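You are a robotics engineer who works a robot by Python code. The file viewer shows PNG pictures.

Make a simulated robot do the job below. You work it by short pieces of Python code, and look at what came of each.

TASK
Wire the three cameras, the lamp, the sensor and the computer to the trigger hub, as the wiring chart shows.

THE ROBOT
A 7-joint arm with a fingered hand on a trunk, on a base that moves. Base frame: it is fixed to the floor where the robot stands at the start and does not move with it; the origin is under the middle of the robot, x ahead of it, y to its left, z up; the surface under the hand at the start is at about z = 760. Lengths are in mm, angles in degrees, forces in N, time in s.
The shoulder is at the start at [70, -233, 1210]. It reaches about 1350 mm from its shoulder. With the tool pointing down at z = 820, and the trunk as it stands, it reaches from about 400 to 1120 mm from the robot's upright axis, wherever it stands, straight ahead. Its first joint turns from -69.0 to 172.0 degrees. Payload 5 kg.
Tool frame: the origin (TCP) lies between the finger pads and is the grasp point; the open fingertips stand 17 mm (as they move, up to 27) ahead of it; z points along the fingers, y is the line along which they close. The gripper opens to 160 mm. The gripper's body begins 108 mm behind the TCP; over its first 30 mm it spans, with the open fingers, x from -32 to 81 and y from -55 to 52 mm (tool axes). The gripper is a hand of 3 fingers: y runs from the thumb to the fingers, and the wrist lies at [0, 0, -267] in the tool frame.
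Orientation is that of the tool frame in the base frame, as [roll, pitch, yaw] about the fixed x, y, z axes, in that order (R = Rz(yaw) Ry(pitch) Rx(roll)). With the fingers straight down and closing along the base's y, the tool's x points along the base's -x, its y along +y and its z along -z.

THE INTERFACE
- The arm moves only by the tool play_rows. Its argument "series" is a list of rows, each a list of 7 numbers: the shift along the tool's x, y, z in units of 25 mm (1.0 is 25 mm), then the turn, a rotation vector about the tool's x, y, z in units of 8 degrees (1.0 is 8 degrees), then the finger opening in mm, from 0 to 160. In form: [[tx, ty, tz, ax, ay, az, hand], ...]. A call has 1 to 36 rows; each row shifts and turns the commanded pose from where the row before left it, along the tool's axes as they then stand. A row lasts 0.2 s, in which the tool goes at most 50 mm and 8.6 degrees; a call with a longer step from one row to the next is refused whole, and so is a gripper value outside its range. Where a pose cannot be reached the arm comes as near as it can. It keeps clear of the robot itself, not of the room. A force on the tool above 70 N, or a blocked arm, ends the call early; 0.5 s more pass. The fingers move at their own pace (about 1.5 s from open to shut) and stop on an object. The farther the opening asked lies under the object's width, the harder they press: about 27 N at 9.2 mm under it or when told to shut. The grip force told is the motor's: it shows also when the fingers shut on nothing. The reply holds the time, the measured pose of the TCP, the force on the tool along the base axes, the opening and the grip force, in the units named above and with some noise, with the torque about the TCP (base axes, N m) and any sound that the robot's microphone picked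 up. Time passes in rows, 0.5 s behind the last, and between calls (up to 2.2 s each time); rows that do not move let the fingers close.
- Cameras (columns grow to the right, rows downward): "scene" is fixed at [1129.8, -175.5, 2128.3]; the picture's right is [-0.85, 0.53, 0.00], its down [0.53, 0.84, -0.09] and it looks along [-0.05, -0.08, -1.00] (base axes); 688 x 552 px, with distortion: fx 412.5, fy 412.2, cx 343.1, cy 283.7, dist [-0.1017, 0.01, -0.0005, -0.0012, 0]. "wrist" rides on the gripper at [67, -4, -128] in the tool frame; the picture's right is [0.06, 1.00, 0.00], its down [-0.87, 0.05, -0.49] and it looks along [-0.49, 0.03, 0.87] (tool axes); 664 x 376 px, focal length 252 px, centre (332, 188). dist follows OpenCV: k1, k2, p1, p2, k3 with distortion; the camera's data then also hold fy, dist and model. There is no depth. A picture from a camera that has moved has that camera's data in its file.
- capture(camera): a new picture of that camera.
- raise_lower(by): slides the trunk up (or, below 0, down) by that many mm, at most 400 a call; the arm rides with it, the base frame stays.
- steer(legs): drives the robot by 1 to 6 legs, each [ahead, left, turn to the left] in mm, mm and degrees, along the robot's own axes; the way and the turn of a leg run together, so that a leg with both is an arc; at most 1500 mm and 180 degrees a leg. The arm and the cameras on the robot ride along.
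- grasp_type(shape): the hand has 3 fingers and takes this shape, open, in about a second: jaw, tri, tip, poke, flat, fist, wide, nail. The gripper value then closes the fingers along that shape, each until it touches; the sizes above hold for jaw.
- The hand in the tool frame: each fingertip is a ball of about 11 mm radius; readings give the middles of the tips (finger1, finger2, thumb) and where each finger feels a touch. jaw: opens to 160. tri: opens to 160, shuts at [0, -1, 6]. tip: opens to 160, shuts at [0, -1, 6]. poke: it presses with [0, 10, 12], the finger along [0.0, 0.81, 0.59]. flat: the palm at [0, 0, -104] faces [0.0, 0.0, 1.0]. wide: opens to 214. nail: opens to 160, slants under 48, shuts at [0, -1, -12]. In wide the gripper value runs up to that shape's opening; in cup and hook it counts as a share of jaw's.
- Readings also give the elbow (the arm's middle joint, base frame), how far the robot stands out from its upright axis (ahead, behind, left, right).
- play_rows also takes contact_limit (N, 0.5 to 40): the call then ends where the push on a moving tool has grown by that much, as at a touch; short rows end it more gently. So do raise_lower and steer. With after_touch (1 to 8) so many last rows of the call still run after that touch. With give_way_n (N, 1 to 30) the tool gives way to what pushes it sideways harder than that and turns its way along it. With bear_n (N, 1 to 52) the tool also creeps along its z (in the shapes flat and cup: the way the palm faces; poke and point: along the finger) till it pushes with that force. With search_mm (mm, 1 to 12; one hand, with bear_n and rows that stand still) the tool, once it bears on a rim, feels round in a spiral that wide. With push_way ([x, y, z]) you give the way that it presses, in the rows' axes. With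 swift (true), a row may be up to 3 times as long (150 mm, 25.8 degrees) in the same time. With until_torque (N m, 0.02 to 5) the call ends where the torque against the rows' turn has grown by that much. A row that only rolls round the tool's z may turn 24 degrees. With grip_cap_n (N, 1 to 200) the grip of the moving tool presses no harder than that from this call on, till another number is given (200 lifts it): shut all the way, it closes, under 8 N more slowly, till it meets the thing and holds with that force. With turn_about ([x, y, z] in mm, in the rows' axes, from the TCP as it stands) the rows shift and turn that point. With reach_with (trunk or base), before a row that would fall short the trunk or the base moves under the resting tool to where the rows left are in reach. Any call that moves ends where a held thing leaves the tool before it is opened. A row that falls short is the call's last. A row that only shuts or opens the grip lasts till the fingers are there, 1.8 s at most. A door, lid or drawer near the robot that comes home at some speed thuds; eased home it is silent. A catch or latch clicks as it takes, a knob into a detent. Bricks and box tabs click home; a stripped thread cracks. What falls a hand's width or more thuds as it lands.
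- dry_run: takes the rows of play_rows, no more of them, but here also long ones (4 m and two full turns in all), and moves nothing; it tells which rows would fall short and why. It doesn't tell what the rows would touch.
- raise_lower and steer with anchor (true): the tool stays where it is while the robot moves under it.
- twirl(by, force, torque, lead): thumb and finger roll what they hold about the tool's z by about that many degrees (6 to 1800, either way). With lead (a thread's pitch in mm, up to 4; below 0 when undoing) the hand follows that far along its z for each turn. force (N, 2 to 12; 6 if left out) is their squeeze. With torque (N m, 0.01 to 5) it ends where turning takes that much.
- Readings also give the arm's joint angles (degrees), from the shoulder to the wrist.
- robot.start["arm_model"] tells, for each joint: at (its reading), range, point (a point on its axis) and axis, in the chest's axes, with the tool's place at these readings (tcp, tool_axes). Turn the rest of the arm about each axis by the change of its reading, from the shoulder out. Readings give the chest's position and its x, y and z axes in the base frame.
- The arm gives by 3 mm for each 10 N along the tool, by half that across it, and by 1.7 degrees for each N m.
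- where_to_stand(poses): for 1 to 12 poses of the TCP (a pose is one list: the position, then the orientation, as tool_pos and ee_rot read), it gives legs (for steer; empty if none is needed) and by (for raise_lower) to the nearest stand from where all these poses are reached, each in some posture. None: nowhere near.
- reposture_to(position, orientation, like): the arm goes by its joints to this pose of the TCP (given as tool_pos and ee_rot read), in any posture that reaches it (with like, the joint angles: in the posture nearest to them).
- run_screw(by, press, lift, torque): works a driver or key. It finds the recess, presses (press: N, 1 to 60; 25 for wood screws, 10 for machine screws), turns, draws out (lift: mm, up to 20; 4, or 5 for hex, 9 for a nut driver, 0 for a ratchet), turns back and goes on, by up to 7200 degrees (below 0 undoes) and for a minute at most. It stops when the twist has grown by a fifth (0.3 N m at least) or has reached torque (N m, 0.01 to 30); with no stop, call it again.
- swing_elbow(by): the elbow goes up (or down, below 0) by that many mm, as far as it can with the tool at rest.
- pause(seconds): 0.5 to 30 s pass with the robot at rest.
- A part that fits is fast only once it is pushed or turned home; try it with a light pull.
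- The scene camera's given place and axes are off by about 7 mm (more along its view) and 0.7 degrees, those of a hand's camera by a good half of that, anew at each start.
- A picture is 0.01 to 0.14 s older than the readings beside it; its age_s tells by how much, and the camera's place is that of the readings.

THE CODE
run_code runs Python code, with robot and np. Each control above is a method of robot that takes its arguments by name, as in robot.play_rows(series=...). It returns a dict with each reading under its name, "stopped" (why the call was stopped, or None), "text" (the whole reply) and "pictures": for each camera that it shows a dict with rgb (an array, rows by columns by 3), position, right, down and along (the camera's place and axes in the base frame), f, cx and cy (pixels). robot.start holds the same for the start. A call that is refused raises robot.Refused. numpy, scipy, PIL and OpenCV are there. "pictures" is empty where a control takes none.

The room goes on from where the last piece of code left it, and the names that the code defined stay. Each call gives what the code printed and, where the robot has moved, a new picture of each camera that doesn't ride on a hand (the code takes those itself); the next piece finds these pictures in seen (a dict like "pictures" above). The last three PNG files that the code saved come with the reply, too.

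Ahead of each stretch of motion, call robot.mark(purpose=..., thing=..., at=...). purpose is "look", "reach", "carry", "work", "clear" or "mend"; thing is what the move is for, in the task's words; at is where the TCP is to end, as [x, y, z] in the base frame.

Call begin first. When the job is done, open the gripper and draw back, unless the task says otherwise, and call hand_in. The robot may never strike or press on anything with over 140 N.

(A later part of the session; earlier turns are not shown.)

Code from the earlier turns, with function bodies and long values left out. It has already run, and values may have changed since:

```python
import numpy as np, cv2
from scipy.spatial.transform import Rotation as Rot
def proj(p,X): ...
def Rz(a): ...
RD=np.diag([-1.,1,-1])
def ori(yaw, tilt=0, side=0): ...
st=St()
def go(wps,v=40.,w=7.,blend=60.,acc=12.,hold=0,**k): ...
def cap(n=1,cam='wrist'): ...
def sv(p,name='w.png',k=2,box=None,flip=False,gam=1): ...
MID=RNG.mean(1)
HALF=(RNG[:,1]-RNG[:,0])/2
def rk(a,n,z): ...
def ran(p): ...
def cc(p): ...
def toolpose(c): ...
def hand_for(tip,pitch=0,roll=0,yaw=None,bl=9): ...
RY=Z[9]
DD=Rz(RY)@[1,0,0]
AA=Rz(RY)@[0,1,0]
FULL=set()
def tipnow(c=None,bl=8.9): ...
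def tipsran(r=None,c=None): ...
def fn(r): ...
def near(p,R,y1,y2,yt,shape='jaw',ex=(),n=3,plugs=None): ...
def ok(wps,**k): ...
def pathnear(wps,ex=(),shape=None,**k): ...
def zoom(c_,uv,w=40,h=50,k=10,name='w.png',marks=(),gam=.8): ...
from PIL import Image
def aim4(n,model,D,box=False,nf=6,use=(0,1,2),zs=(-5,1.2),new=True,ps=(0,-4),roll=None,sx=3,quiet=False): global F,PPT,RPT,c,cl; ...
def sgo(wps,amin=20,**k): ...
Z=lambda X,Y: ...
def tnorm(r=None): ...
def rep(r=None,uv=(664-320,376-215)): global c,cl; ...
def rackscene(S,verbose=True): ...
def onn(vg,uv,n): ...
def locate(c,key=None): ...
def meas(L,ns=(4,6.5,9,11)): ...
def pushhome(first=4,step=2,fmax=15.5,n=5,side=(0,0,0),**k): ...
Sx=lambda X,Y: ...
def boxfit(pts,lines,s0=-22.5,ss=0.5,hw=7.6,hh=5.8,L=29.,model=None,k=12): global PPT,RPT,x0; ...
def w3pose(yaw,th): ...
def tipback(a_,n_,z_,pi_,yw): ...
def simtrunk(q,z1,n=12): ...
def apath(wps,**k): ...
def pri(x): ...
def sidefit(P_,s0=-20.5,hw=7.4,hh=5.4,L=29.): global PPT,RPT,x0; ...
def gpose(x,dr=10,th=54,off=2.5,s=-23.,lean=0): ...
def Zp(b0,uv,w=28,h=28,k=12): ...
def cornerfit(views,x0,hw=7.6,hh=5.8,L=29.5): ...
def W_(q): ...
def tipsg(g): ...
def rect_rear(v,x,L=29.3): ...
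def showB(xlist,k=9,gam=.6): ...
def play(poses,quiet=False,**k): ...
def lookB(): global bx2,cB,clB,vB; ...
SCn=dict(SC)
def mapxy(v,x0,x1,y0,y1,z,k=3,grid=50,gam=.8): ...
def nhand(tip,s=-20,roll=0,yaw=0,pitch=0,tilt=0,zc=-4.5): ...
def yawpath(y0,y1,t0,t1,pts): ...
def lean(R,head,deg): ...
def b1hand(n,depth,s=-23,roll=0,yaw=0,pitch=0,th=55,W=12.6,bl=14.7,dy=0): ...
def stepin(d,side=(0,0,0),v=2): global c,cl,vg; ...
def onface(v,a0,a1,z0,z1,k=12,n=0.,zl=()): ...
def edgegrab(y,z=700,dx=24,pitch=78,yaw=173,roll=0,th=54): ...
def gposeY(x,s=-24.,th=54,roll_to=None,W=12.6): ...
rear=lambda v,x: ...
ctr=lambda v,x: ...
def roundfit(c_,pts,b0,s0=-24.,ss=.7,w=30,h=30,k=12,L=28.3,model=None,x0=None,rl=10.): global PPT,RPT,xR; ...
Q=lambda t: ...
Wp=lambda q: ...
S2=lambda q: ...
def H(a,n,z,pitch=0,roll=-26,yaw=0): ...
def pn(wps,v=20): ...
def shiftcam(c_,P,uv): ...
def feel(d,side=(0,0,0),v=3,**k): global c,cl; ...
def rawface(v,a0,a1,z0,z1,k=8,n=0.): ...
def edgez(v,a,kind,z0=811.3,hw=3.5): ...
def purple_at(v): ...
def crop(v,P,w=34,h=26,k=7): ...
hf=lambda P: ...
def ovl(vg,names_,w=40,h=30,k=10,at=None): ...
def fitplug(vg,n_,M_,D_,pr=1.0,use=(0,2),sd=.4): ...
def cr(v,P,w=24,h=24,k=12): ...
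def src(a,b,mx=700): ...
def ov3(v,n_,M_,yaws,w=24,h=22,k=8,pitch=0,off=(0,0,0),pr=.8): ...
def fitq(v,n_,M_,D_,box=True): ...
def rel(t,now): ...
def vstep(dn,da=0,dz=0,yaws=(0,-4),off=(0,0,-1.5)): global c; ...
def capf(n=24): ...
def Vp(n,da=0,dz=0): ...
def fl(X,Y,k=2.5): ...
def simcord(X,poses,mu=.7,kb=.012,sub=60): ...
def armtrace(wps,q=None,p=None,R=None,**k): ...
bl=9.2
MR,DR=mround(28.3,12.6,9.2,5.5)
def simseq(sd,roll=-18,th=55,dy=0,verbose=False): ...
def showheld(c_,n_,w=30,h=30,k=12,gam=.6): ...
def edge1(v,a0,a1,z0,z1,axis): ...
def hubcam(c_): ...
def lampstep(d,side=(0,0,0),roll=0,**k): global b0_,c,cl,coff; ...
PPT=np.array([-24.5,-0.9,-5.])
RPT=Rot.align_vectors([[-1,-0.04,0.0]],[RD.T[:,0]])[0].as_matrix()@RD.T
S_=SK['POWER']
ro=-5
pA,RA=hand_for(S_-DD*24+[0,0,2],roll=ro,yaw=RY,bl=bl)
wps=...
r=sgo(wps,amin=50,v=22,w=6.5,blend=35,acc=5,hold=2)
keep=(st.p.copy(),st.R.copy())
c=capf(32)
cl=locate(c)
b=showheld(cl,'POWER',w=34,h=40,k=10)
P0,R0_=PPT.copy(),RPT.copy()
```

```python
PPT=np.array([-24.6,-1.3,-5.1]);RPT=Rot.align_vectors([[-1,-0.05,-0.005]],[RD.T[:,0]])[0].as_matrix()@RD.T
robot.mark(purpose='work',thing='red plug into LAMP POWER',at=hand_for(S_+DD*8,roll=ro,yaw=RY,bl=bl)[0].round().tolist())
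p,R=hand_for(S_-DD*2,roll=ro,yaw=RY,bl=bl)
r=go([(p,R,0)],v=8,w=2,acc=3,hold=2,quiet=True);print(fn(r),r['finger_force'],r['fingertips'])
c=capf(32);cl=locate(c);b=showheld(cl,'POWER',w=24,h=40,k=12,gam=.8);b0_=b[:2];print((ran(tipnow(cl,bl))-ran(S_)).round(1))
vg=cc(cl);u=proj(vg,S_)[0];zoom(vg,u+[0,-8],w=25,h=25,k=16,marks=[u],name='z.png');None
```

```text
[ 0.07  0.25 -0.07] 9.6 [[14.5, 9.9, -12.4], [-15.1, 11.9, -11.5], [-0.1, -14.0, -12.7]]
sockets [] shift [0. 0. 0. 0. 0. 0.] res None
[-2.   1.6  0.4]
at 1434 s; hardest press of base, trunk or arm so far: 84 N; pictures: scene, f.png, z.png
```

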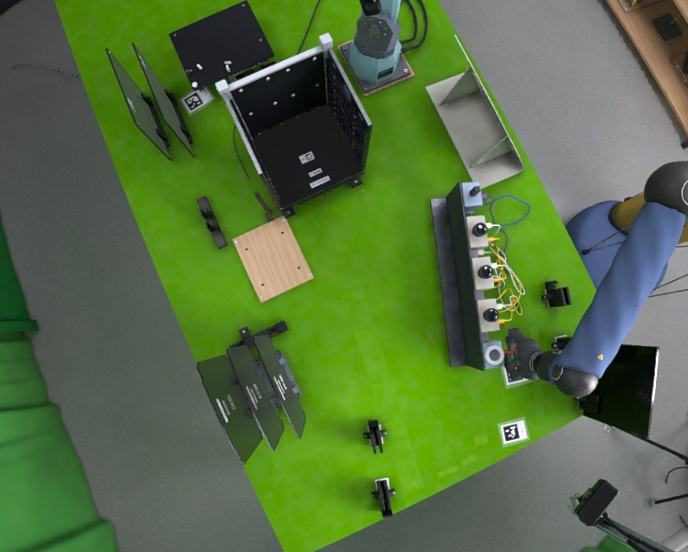

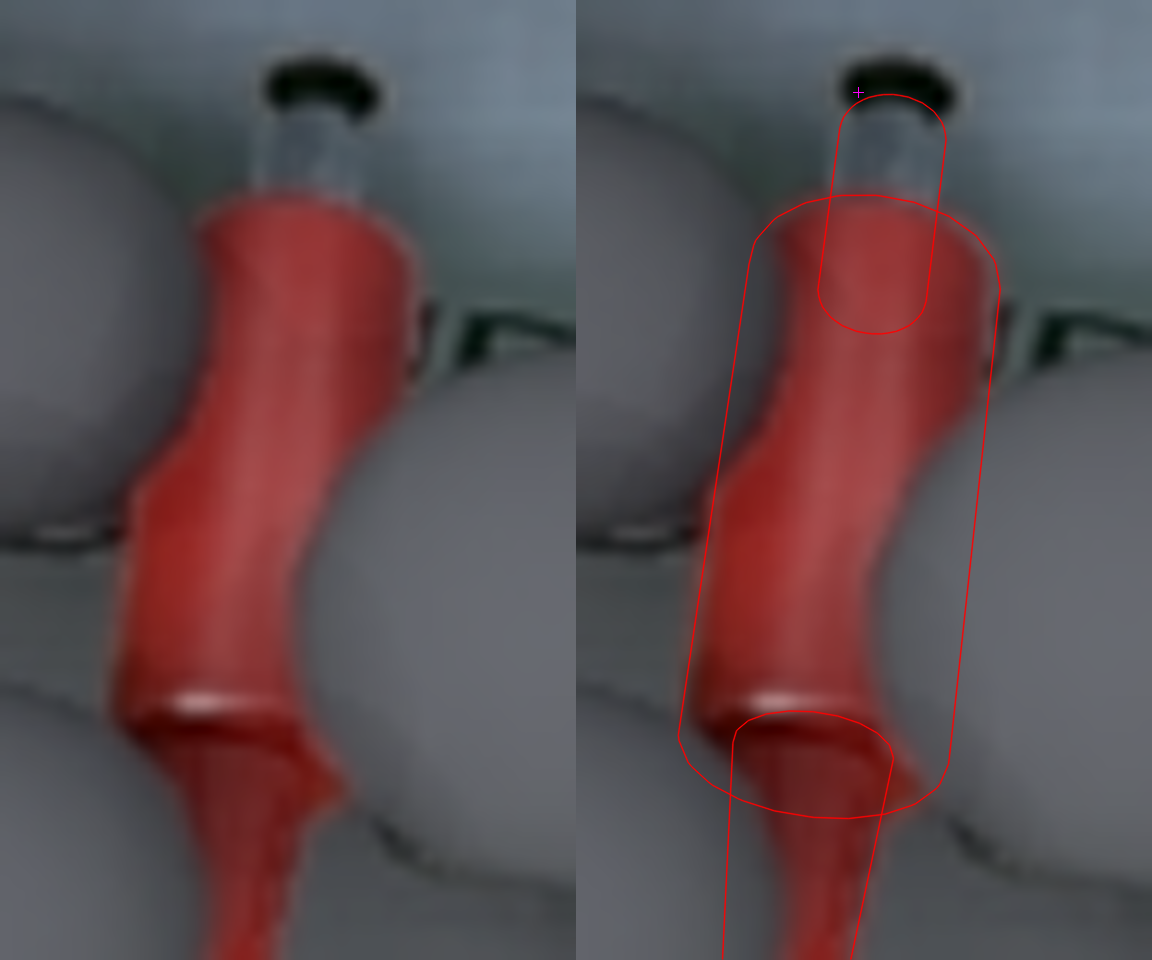

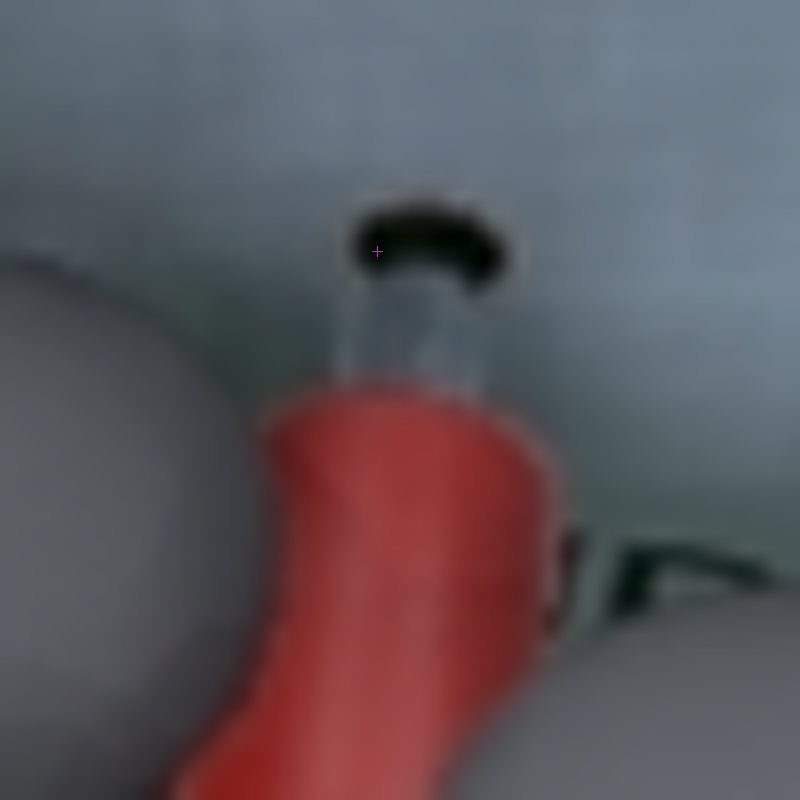

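```python
coff=np.array([1.42,-1.18,0.36])
def pstep(d,side=(0,0,0),**k):
    global c,cl
    r=go([(st.p+DD*d+np.array(side),None,None)],v=2,acc=2,hold=2,quiet=True,**k)
    c=capf(20);cl=dict(c);cl['position']=np.array(c['position'])+coff
    T=tipsran(c=cl)-ran(S_);showheld(cl,'POWER',w=24,h=40,k=12,gam=.7)
    print('t',r['time_s'],'F',fn(r).round(1),'gf',r['finger_force'],'tip',(ran(tipnow(cl,bl))-ran(S_)).round(1),'f2',T[1].round(1),r['fingertips'],r.get('heard'),r['stopped']);return r
r=pstep(4.2,-AA*0.15)
```

```text
t 1435.1 F [-0.2 -0.4 -0.6] gf 10.2 tip [-2.4 -3.3  0.6] f2 [10.8 16.   5.9] [[14.5, 9.9, -12.4], [-15.1, 11.9, -11.5], [0.0, -15.4, -13.3]] None None
at 1435 s; hardest press of base, trunk or arm so far: 84 N; pictures: scene, f.png
```

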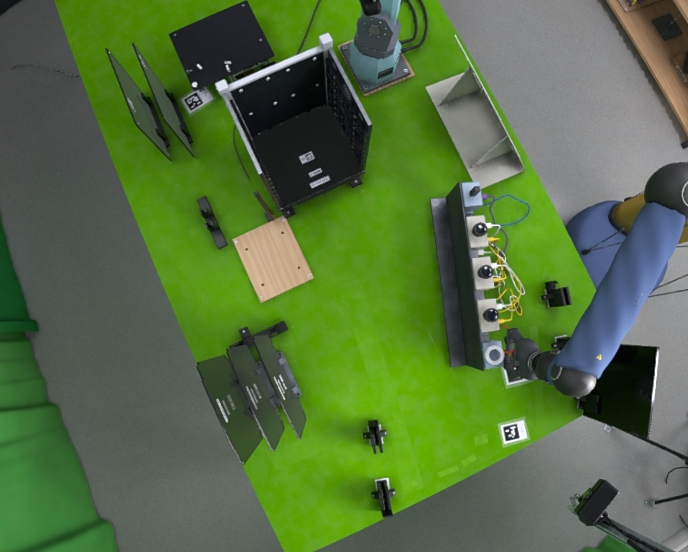

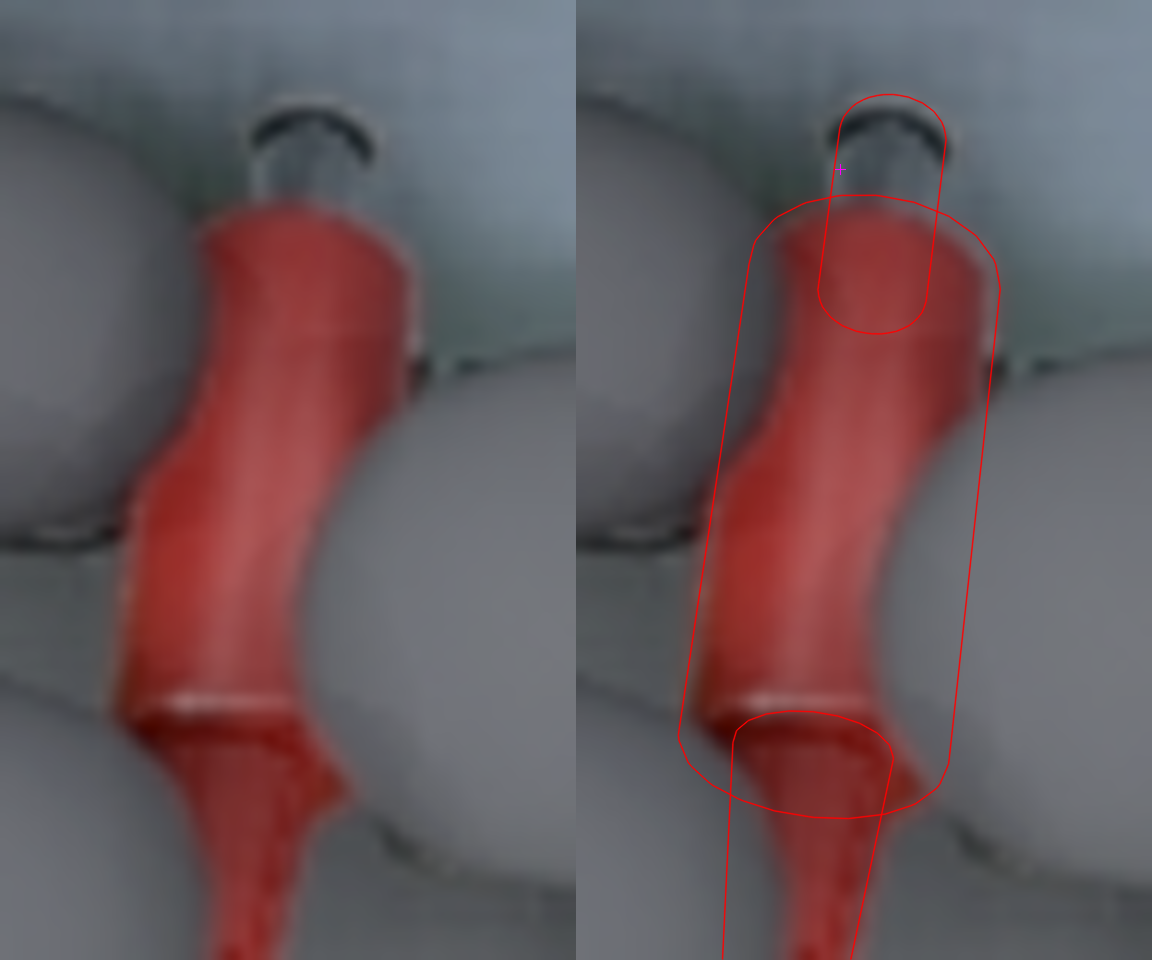

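```python
coff=np.zeros(3)
r=pstep(2.2,[0,0,-0.4],grip_cap_n=22)
if not (r.get('heard') or r['stopped']):
    f=fn(r);r=pstep(2.2,AA*f[0]*.5+[0,0,f[2]*.5])
```

```text
t 1436.0 F [-0.9  2.2  0.6] gf 21.9 tip [-2.2 -2.9  1.4] f2 [10.7 16.6  5.4] [[14.5, 9.9, -12.4], [-14.8, 11.7, -10.1], [0.3, -13.4, -12.7]] None None
t 1436.9 F [-1.5  5.   0.6] gf 21.4 tip [-1.9 -4.2  1.8] f2 [11.  15.4  5.7] [[14.5, 9.9, -12.4], [-14.8, 11.7, -10.1], [0.3, -13.4, -12.7]] None None
at 1437 s; hardest press of base, trunk or arm so far: 84 N; pictures: scene, f.png
```

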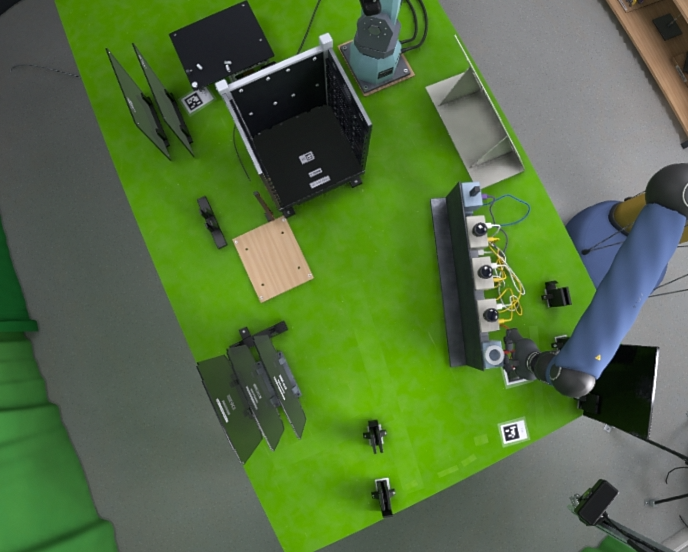

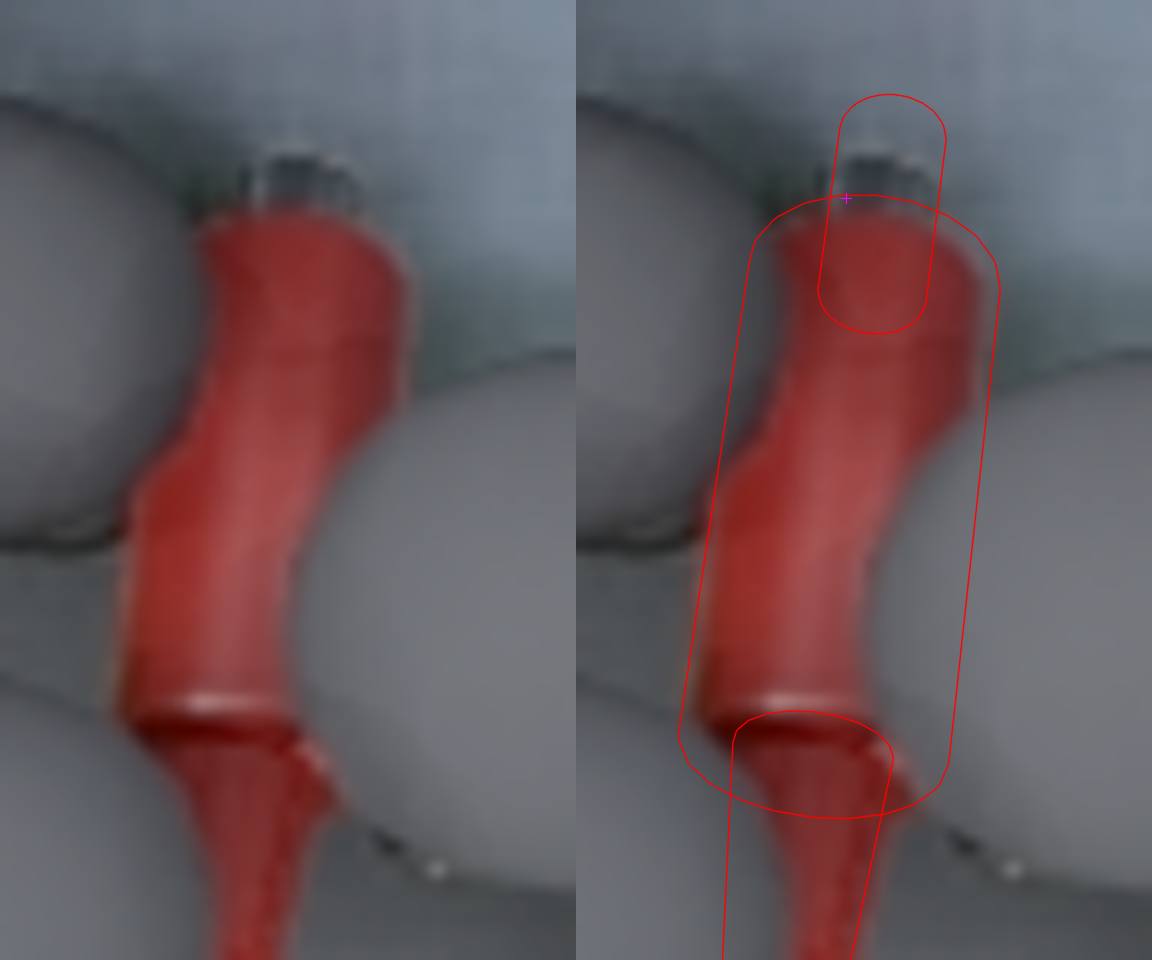

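```python
for i in range(4):
    f=fn(st.last);r=pstep(2.2,AA*f[0]*.4+[0,0,f[2]*.4-0.2])
    if r.get('heard') or r['stopped'] or fn(r)[1]>14 or fn(r)[1]<f[1]+0.8:break
```

```text
t 1437.8 F [-0.2  7.   0.3] gf 22.2 tip [-2.5 -6.3  1.6] f2 [10.4 13.2  5.6] [[14.5, 9.9, -12.4], [-14.8, 11.7, -10.1], [0.3, -13.4, -12.7]] None None
t 1438.7 F [-1.4 11.   0.1] gf 22.5 tip [-2.7 -7.7  0.7] f2 [10.2 11.9  4.7] [[14.5, 9.9, -12.4], [-14.8, 11.7, -10.1], [0.3, -13.4, -12.7]] None None
t 1439.6 F [-0.5  8.6  1.1] gf 21.9 tip [ -1.5 -11.4   1.2] f2 [11.3  8.2  5.1] [[14.5, 9.9, -12.4], [-14.8, 11.7, -10.1], [0.3, -13.4, -12.7]] None None
at 1440 s; hardest press of base, trunk or arm so far: 84 N; pictures: scene, f.png
```

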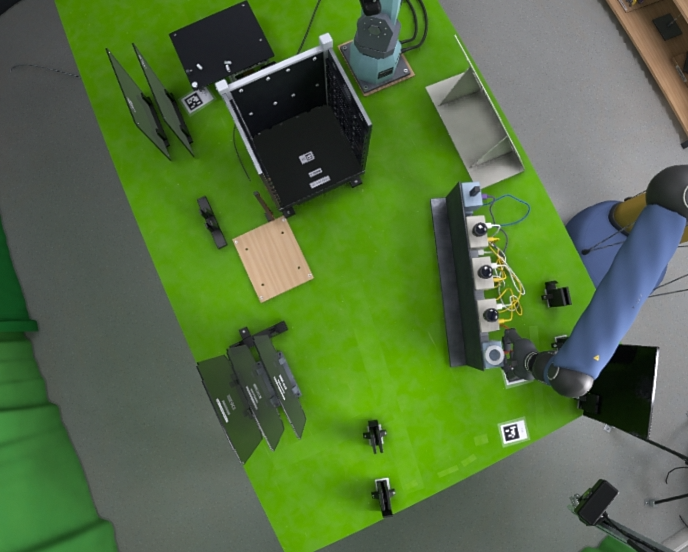

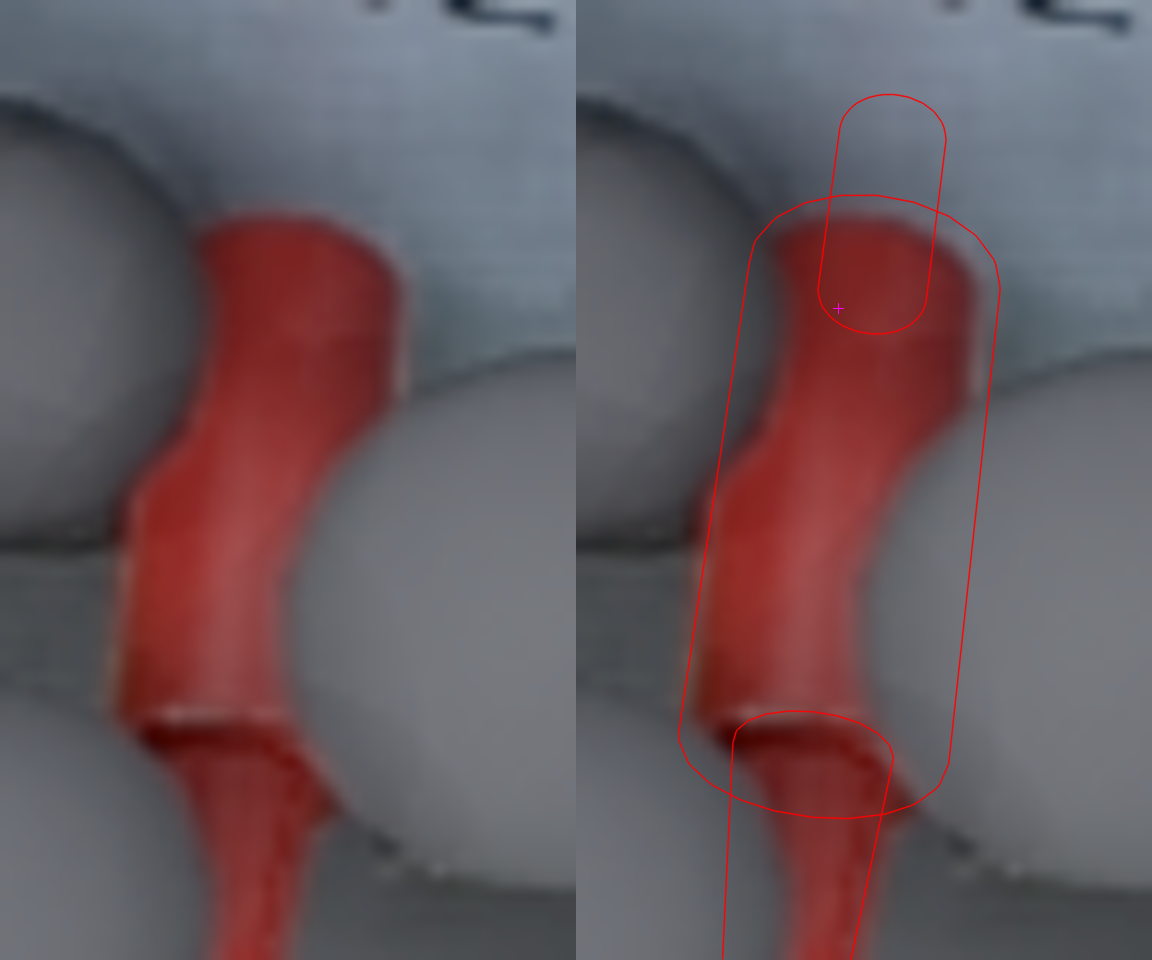

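```python
print(r['text']);print(tnorm(r));sv(c,'w.png',2,flip=True)
```

```text
time_s: 1439.6
tool_pos: [761.0, 160.7, 902.5]
ee_rot: [-175.1, -0.5, 156.4]
wrist_force: [-8.0, 3.3, 0.1]
mean force: [-7.87, 3.41, 1.13]
moment: [-0.02, -0.07, -0.04]
width: 1.1
finger_force: 21.9
shape: nail
fingertips: [[14.5, 9.9, -12.4], [-14.8, 11.7, -10.1], [0.3, -13.4, -12.7]]
touch: [[10.6, 2.7, -3.1], [-11.7, 4.8, -3.5], [-3.9, -5.9, -4.4]]
joint angles: [73.6, 46.0, -93.3, 54.8, -75.5, -2.9, 61.0]
elbow: [430.6, -27.1, 1408.2]
joints allow a turn about the tool's z of: [120.0, -250.0]
trunk travel left (down, up): [-918.0, 22.0]
robot x, y, heading: [-273.2, 286.2, 28.1]
stands out: [933.0, 280.0, 280.0, 700.0]
chest position: [-262.9, 286.9, 1525.5]
chest axes: [[0.8811, 0.4729, -0.0044], [-0.4729, 0.8811, 0.0048], [0.0061, -0.0021, 1.0]]
hardest press of base, trunk or arm so far: 84 N
stops so far: 2, the hardest at 76 N
[[-7.8, -4.2, -8.7], [-7.6, 2.8, -5.9], [6.9, -3.8, -9.0]]
at 1440 s; hardest press of base, trunk or arm so far: 84 N; pictures: w.png
```

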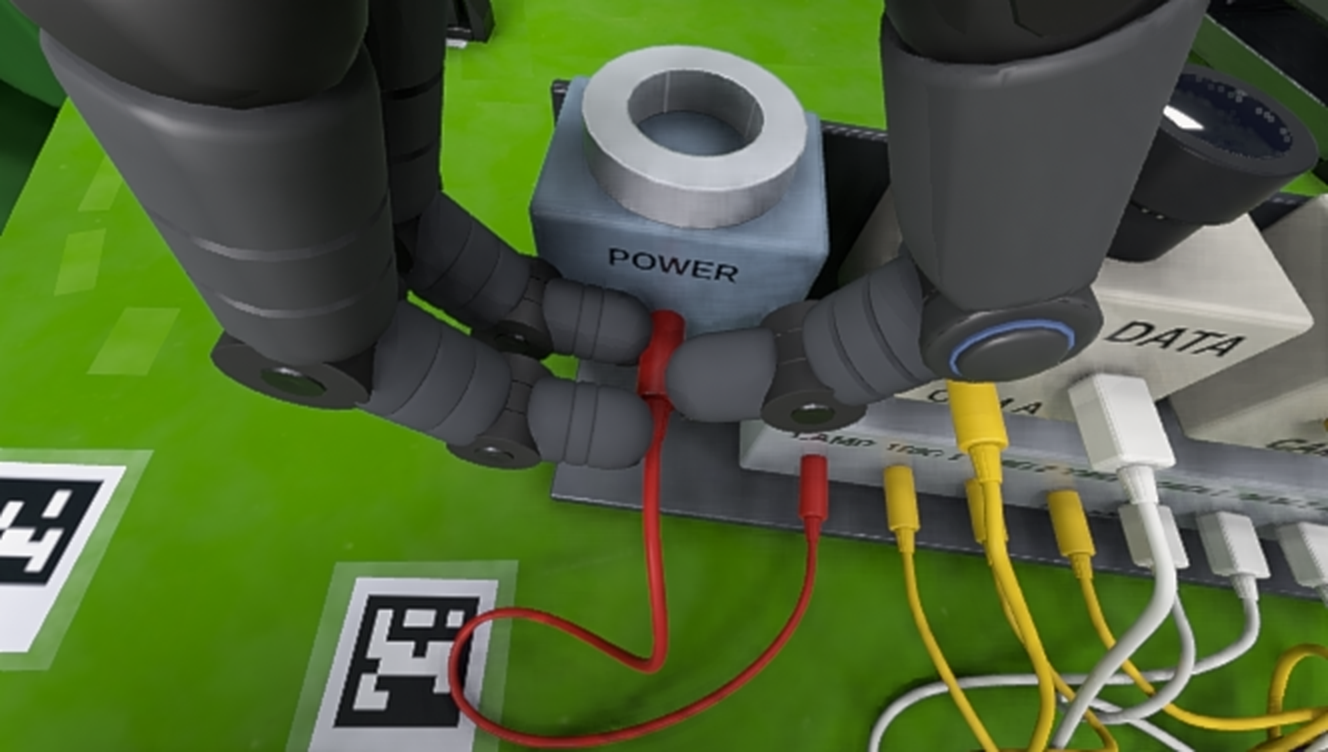

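```python
for i in range(3):
    f=fn(st.last);r=pstep(1.6,AA*f[0]*.4+[0,0,f[2]*.3-0.2]);print(tnorm(r))
    if r.get('heard') or r['stopped'] or fn(r)[1]>13:break
```

```text
HEARD 1440.3 snap
t 1440.3 F [-1.   9.8  0.8] gf 21.6 tip [ -3.7 -10.8   0.6] f2 [9.1 8.8 4.5] [[14.5, 9.9, -12.4], [-14.8, 11.7, -10.1], [0.3, -13.4, -12.7]] snap None
[[-7.4, -4.8, -8.7], [-7.1, 2.4, -5.4], [6.6, -3.8, -9.3]]
at 1440 s; hardest press of base, trunk or arm so far: 84 N; pictures: scene, f.png
```

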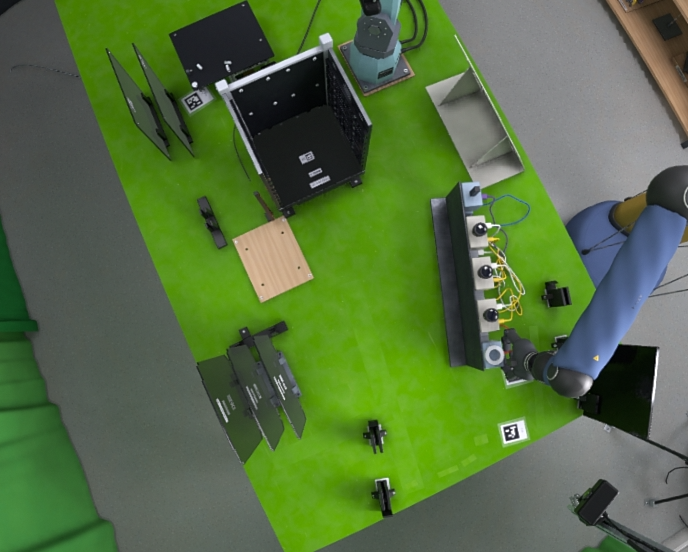

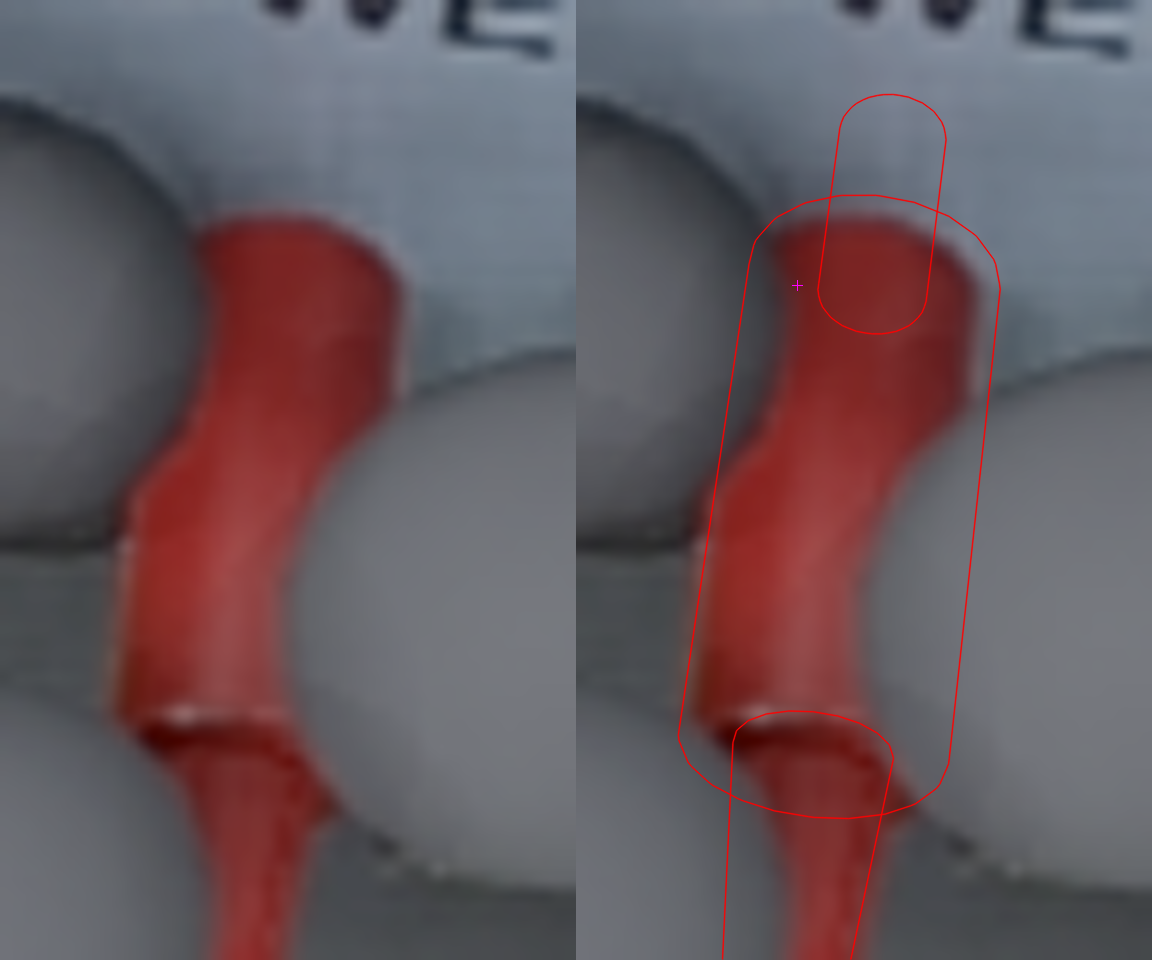

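```python
FULL.add('POWER');print(len(FULL))
r=pstep(-7.5)
if fn(r)[1]>-2.8: r=pstep(-(fn(r)[1]+4)/1.8)
```

```text
18
t 1441.6 F [ 3.3 -9.1 -1. ] gf 21.8 tip [ -3.4 -11.7   2.5] f2 [11.4  8.1  7.4] [[14.5, 9.9, -12.4], [-14.7, 13.6, -11.3], [0.3, -13.4, -12.7]] None None
at 1442 s; hardest press of base, trunk or arm so far: 84 N; pictures: scene, f.png
```

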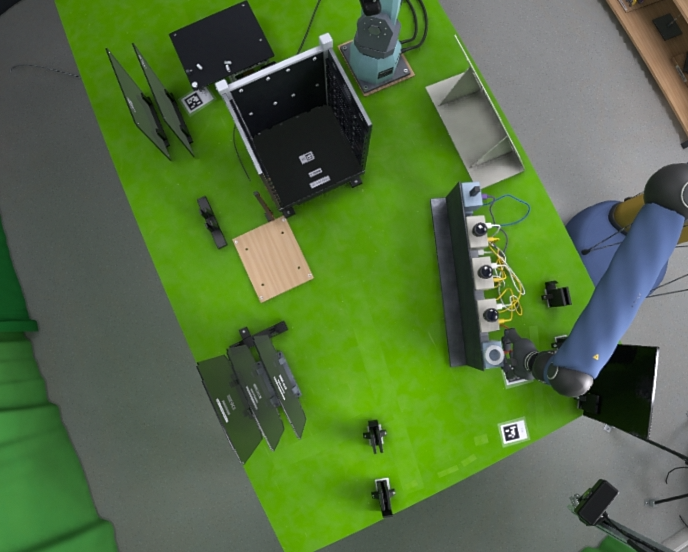

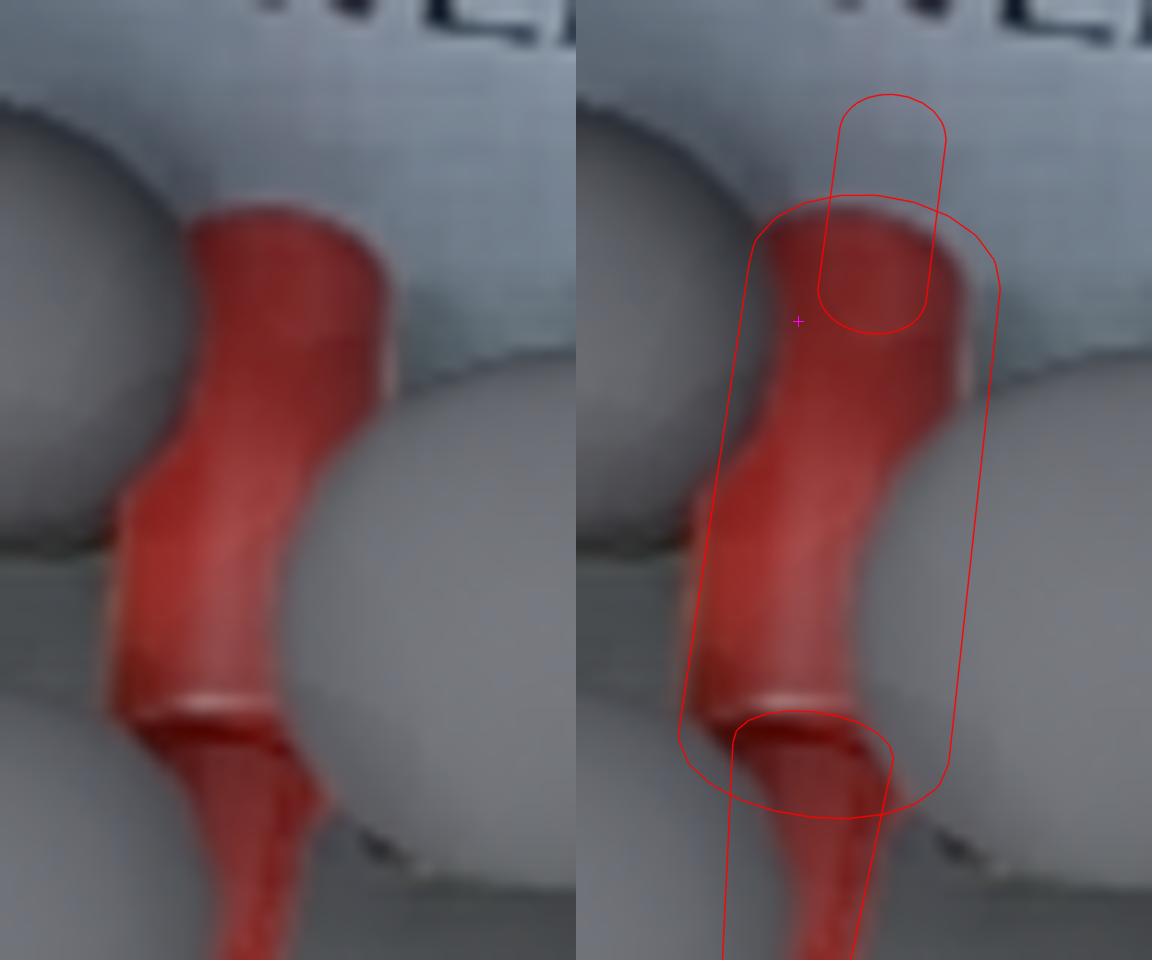

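```python
print(st.last['joint angles'])
for a,n,z,ti,sd_ in [(60,130,1000,22,0),(30,130,1000,22,0),(0,140,1000,25,0),(0,140,1000,25,8),(0,140,1000,25,-8),(-40,140,1000,25,0)]:
    pF,RF=rk(a,n,z),ori(RY,ti,sd_)
    w=[(st.p-DD*14+[0,0,12],st.R,22),(rk(215,75,965),lean(st.R,RY,8),40),(pF,RF,150)]
    print((a,n,z,ti,sd_),pF.round(),pathnear(w),apath(w));ok(w)
```

```text
[73.6, 46.4, -93.1, 55.7, -75.6, -3.4, 61.4]
(60, 130, 1000, 22, 0) [ 587.   48. 1000.] [('POWER', (2.3, 'f2nail')), ('tops', (11.4, 'f20.0')), ('lens240', (25.2, 'f20.25')), ('A_TRIG', (56.5, 'thnail'))] ((86, 'rig'), 6, array([ 74.,  75., -93., 110., -73., -32.,  88.]), array([ 298., -272., 1478.]))
9 clear (42, 'lens240') | every row is in reach
(30, 130, 1000, 22, 0) [ 573.   22. 1000.] [('POWER', (1.9, 'f2nail')), ('tops', (11.1, 'f20.0')), ('lens240', (25.0, 'f20.25')), ('A_TRIG', (54.5, 'thnail'))] ((86, 'rig'), 6, array([ 73.,  78., -93., 112., -72., -32.,  87.]), array([ 277., -293., 1484.]))
10 clear (41, 'lens240') | every row is in reach
(0, 140, 1000, 25, 0) [ 551.   -1. 1000.] [('POWER', (1.8, 'f2nail')), ('tops', (10.9, 'f20.0')), ('lens240', (24.9, 'f20.25')), ('A_TRIG', (53.9, 'thnail'))] ((86, 'rig'), 6, array([ 72.,  81., -94., 116., -70., -37.,  87.]), array([ 255., -313., 1490.]))
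11 clear (41, 'lens240') | every row is in reach
(0, 140, 1000, 25, 8) [ 551.   -1. 1000.] [('POWER', (1.8, 'f2nail')), ('tops', (10.9, 'f20.0')), ('lens240', (24.9, 'f20.25')), ('A_TRIG', (53.6, 'thnail'))] ((86, 'rig'), 6, array([ 69.,  87., -94., 118., -56., -35.,  77.]), array([ 213., -346., 1503.]))
11 clear (41, 'lens240') | every row is in reach
(0, 140, 1000, 25, -8) [ 551.   -1. 1000.] [('POWER', (1.8, 'f2nail')), ('tops', (10.9, 'f20.0')), ('lens240', (24.9, 'f20.25')), ('A_TRIG', (54.3, 'thnail'))] ((86, 'rig'), 1, array([ 75.,  75., -96., 113., -83., -36.,  97.]), array([ 297., -273., 1479.]))
11 clear (41, 'lens240') | every row is in reach
(-40, 140, 1000, 25, 0) [ 533.  -37. 1000.] [('POWER', (1.8, 'f2nail')), ('tops', (11.0, 'f20.0')), ('lens240', (25.0, 'f20.25')), ('A_DATA', (64.3, 'thnail'))] ((86, 'rig'), 6, array([ 71.,  85., -95., 118., -67., -37.,  84.]), array([ 223., -339., 1501.]))
12 clear (41, 'lens240') | every row is in reach
at 1442 s; hardest press of base, trunk or arm so far: 84 N; pictures: scene
```

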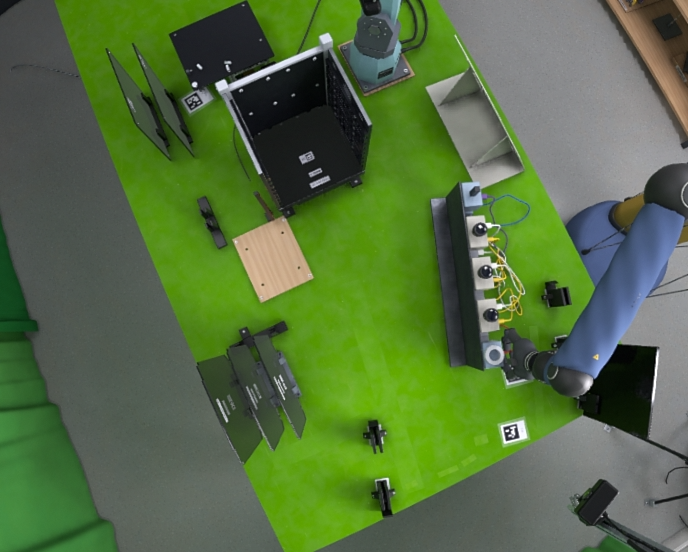

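```python
pF,RF=rk(0,140,1000),ori(RY,25,4)
robot.mark(purpose='clear',thing='red plug in LAMP POWER',at=pF.round().tolist())
p0=st.p+DD*3.0+AA*0.6
r=play([(p0,st.R,0),(p0,st.R,21),(p0,st.R,21)],quiet=True);print(fn(r),r.get('touch'),r['fingertips'],r['width'])
if not r['stopped'] and r['width']>17 and np.abs(fn(r)).max()<3:
    w=[(st.p-DD*7+[0,0,16],st.R,24),(rk(225,62,965),lean(st.R,RY,6),40),(rk(130,115,1000),ori(RY,17,0),120),(pF,RF,160)]
    print(pathnear(w,v=25))
    r=sgo(w,amin=60,v=25,w=5,blend=30,acc=5,hold=2);print(r['joint angles'],r['elbow'],r.get('touch'))
    CF=capf(60);sv(CF,'w.png',2,flip=True)
```

```text
[-0.27  0.05  0.05] None [[15.0, 21.1, -11.9], [-14.8, 20.6, -12.3], [-0.6, -23.5, -13.1]] 19.8
[('tops', (4.4, 'f20.0')), ('POWER', (7.9, 'f2nail')), ('lens240', (18.4, 'f20.0')), ('A_TRIG', (56.8, 'thnail'))]
17 clear (34, 'lens240') | every row is in reach
arm ((81, 'rig'), 6, array([ 72.,  84., -96., 118., -63., -36.,  82.]), array([ 234., -330., 1498.]))
t 1447.0 pos [548.9, -2.4, 1000.7] rot [175.7, 24.9, 153.4] F [-0.7, 0.3, 0.5] M [0.01, 0.0, -0.01] w 158.3 gf 0.2 stop None
[72.3, 83.4, -96.7, 117.4, -62.1, -37.5, 82.6] [245.7, -325.5, 1498.0] None
at 1447 s; hardest press of base, trunk or arm so far: 84 N; pictures: scene, w.png
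```

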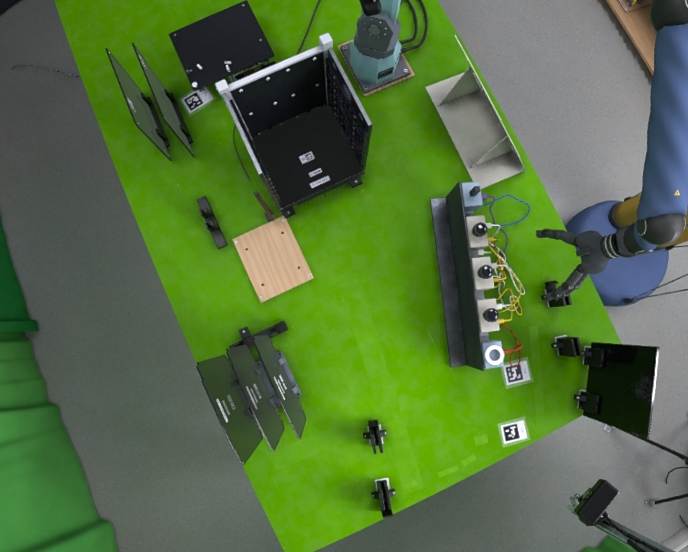

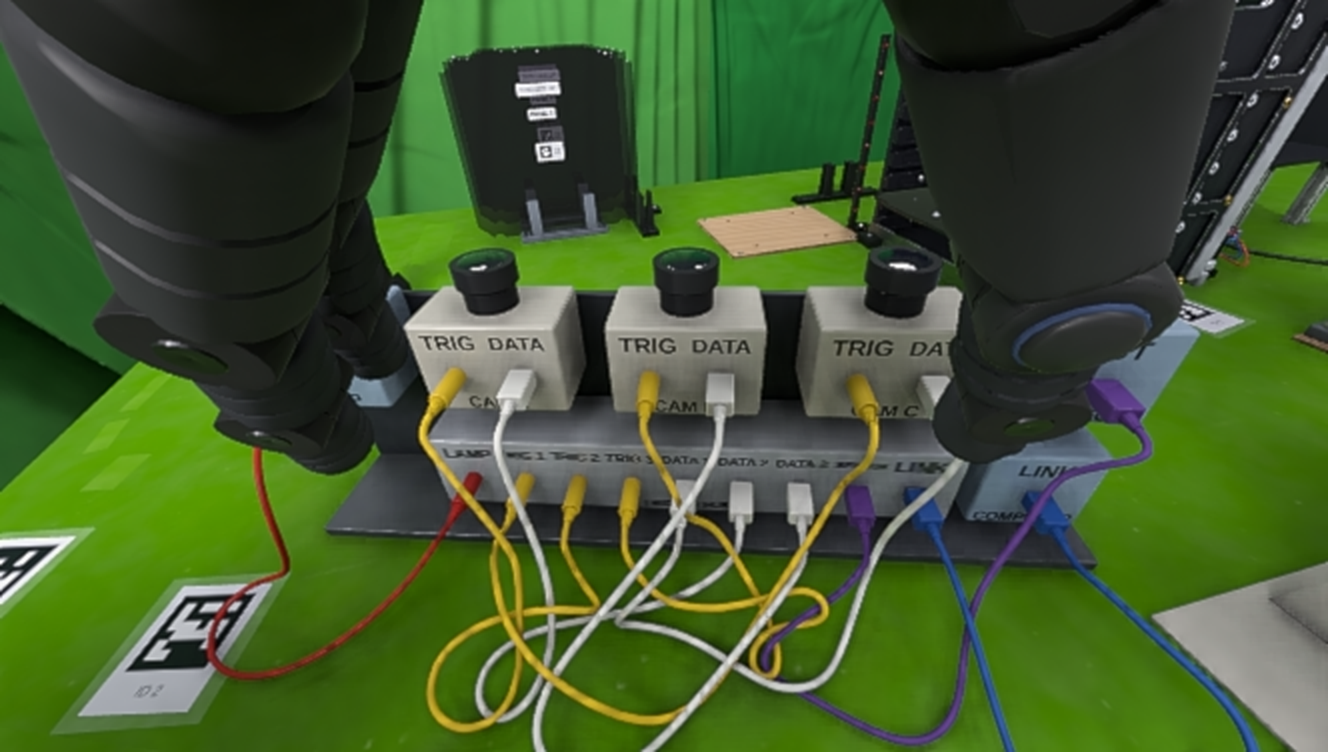

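```python
vF=cc(CF)
def crop(v,x0,y0,x1,y1,k,gam=.8):
    # coordinates in the flipped 2x picture
    im=np.asarray(v.get('rgbf',v['rgb']),np.float32)[::-1,::-1][y0//2:y1//2,x0//2:x1//2]
    im=(255*(np.clip(im,0,255)/255)**gam).astype(np.uint8)
    return np.array(Image.fromarray(im).resize((im.shape[1]*k,im.shape[0]*k),Image.BICUBIC))
Image.fromarray(np.vstack([crop(CF,420,440,780,570,8),crop(CF,740,440,1100,570,8)])).save('a.png')
Image.fromarray(np.vstack([crop(CF,400,330,780,450,8),crop(CF,800,340,1180,460,8)])).save('b.png')
s=cap(24,'scene');SCn['rgb']=s['rgb'];Image.fromarray(mapxy(SCn,400,900,-420,380,850,k=1.8)).save('o.png')
```

```text
at 1447 s; hardest press of base, trunk or arm so far: 84 N; pictures: a.png, b.png, o.png
```

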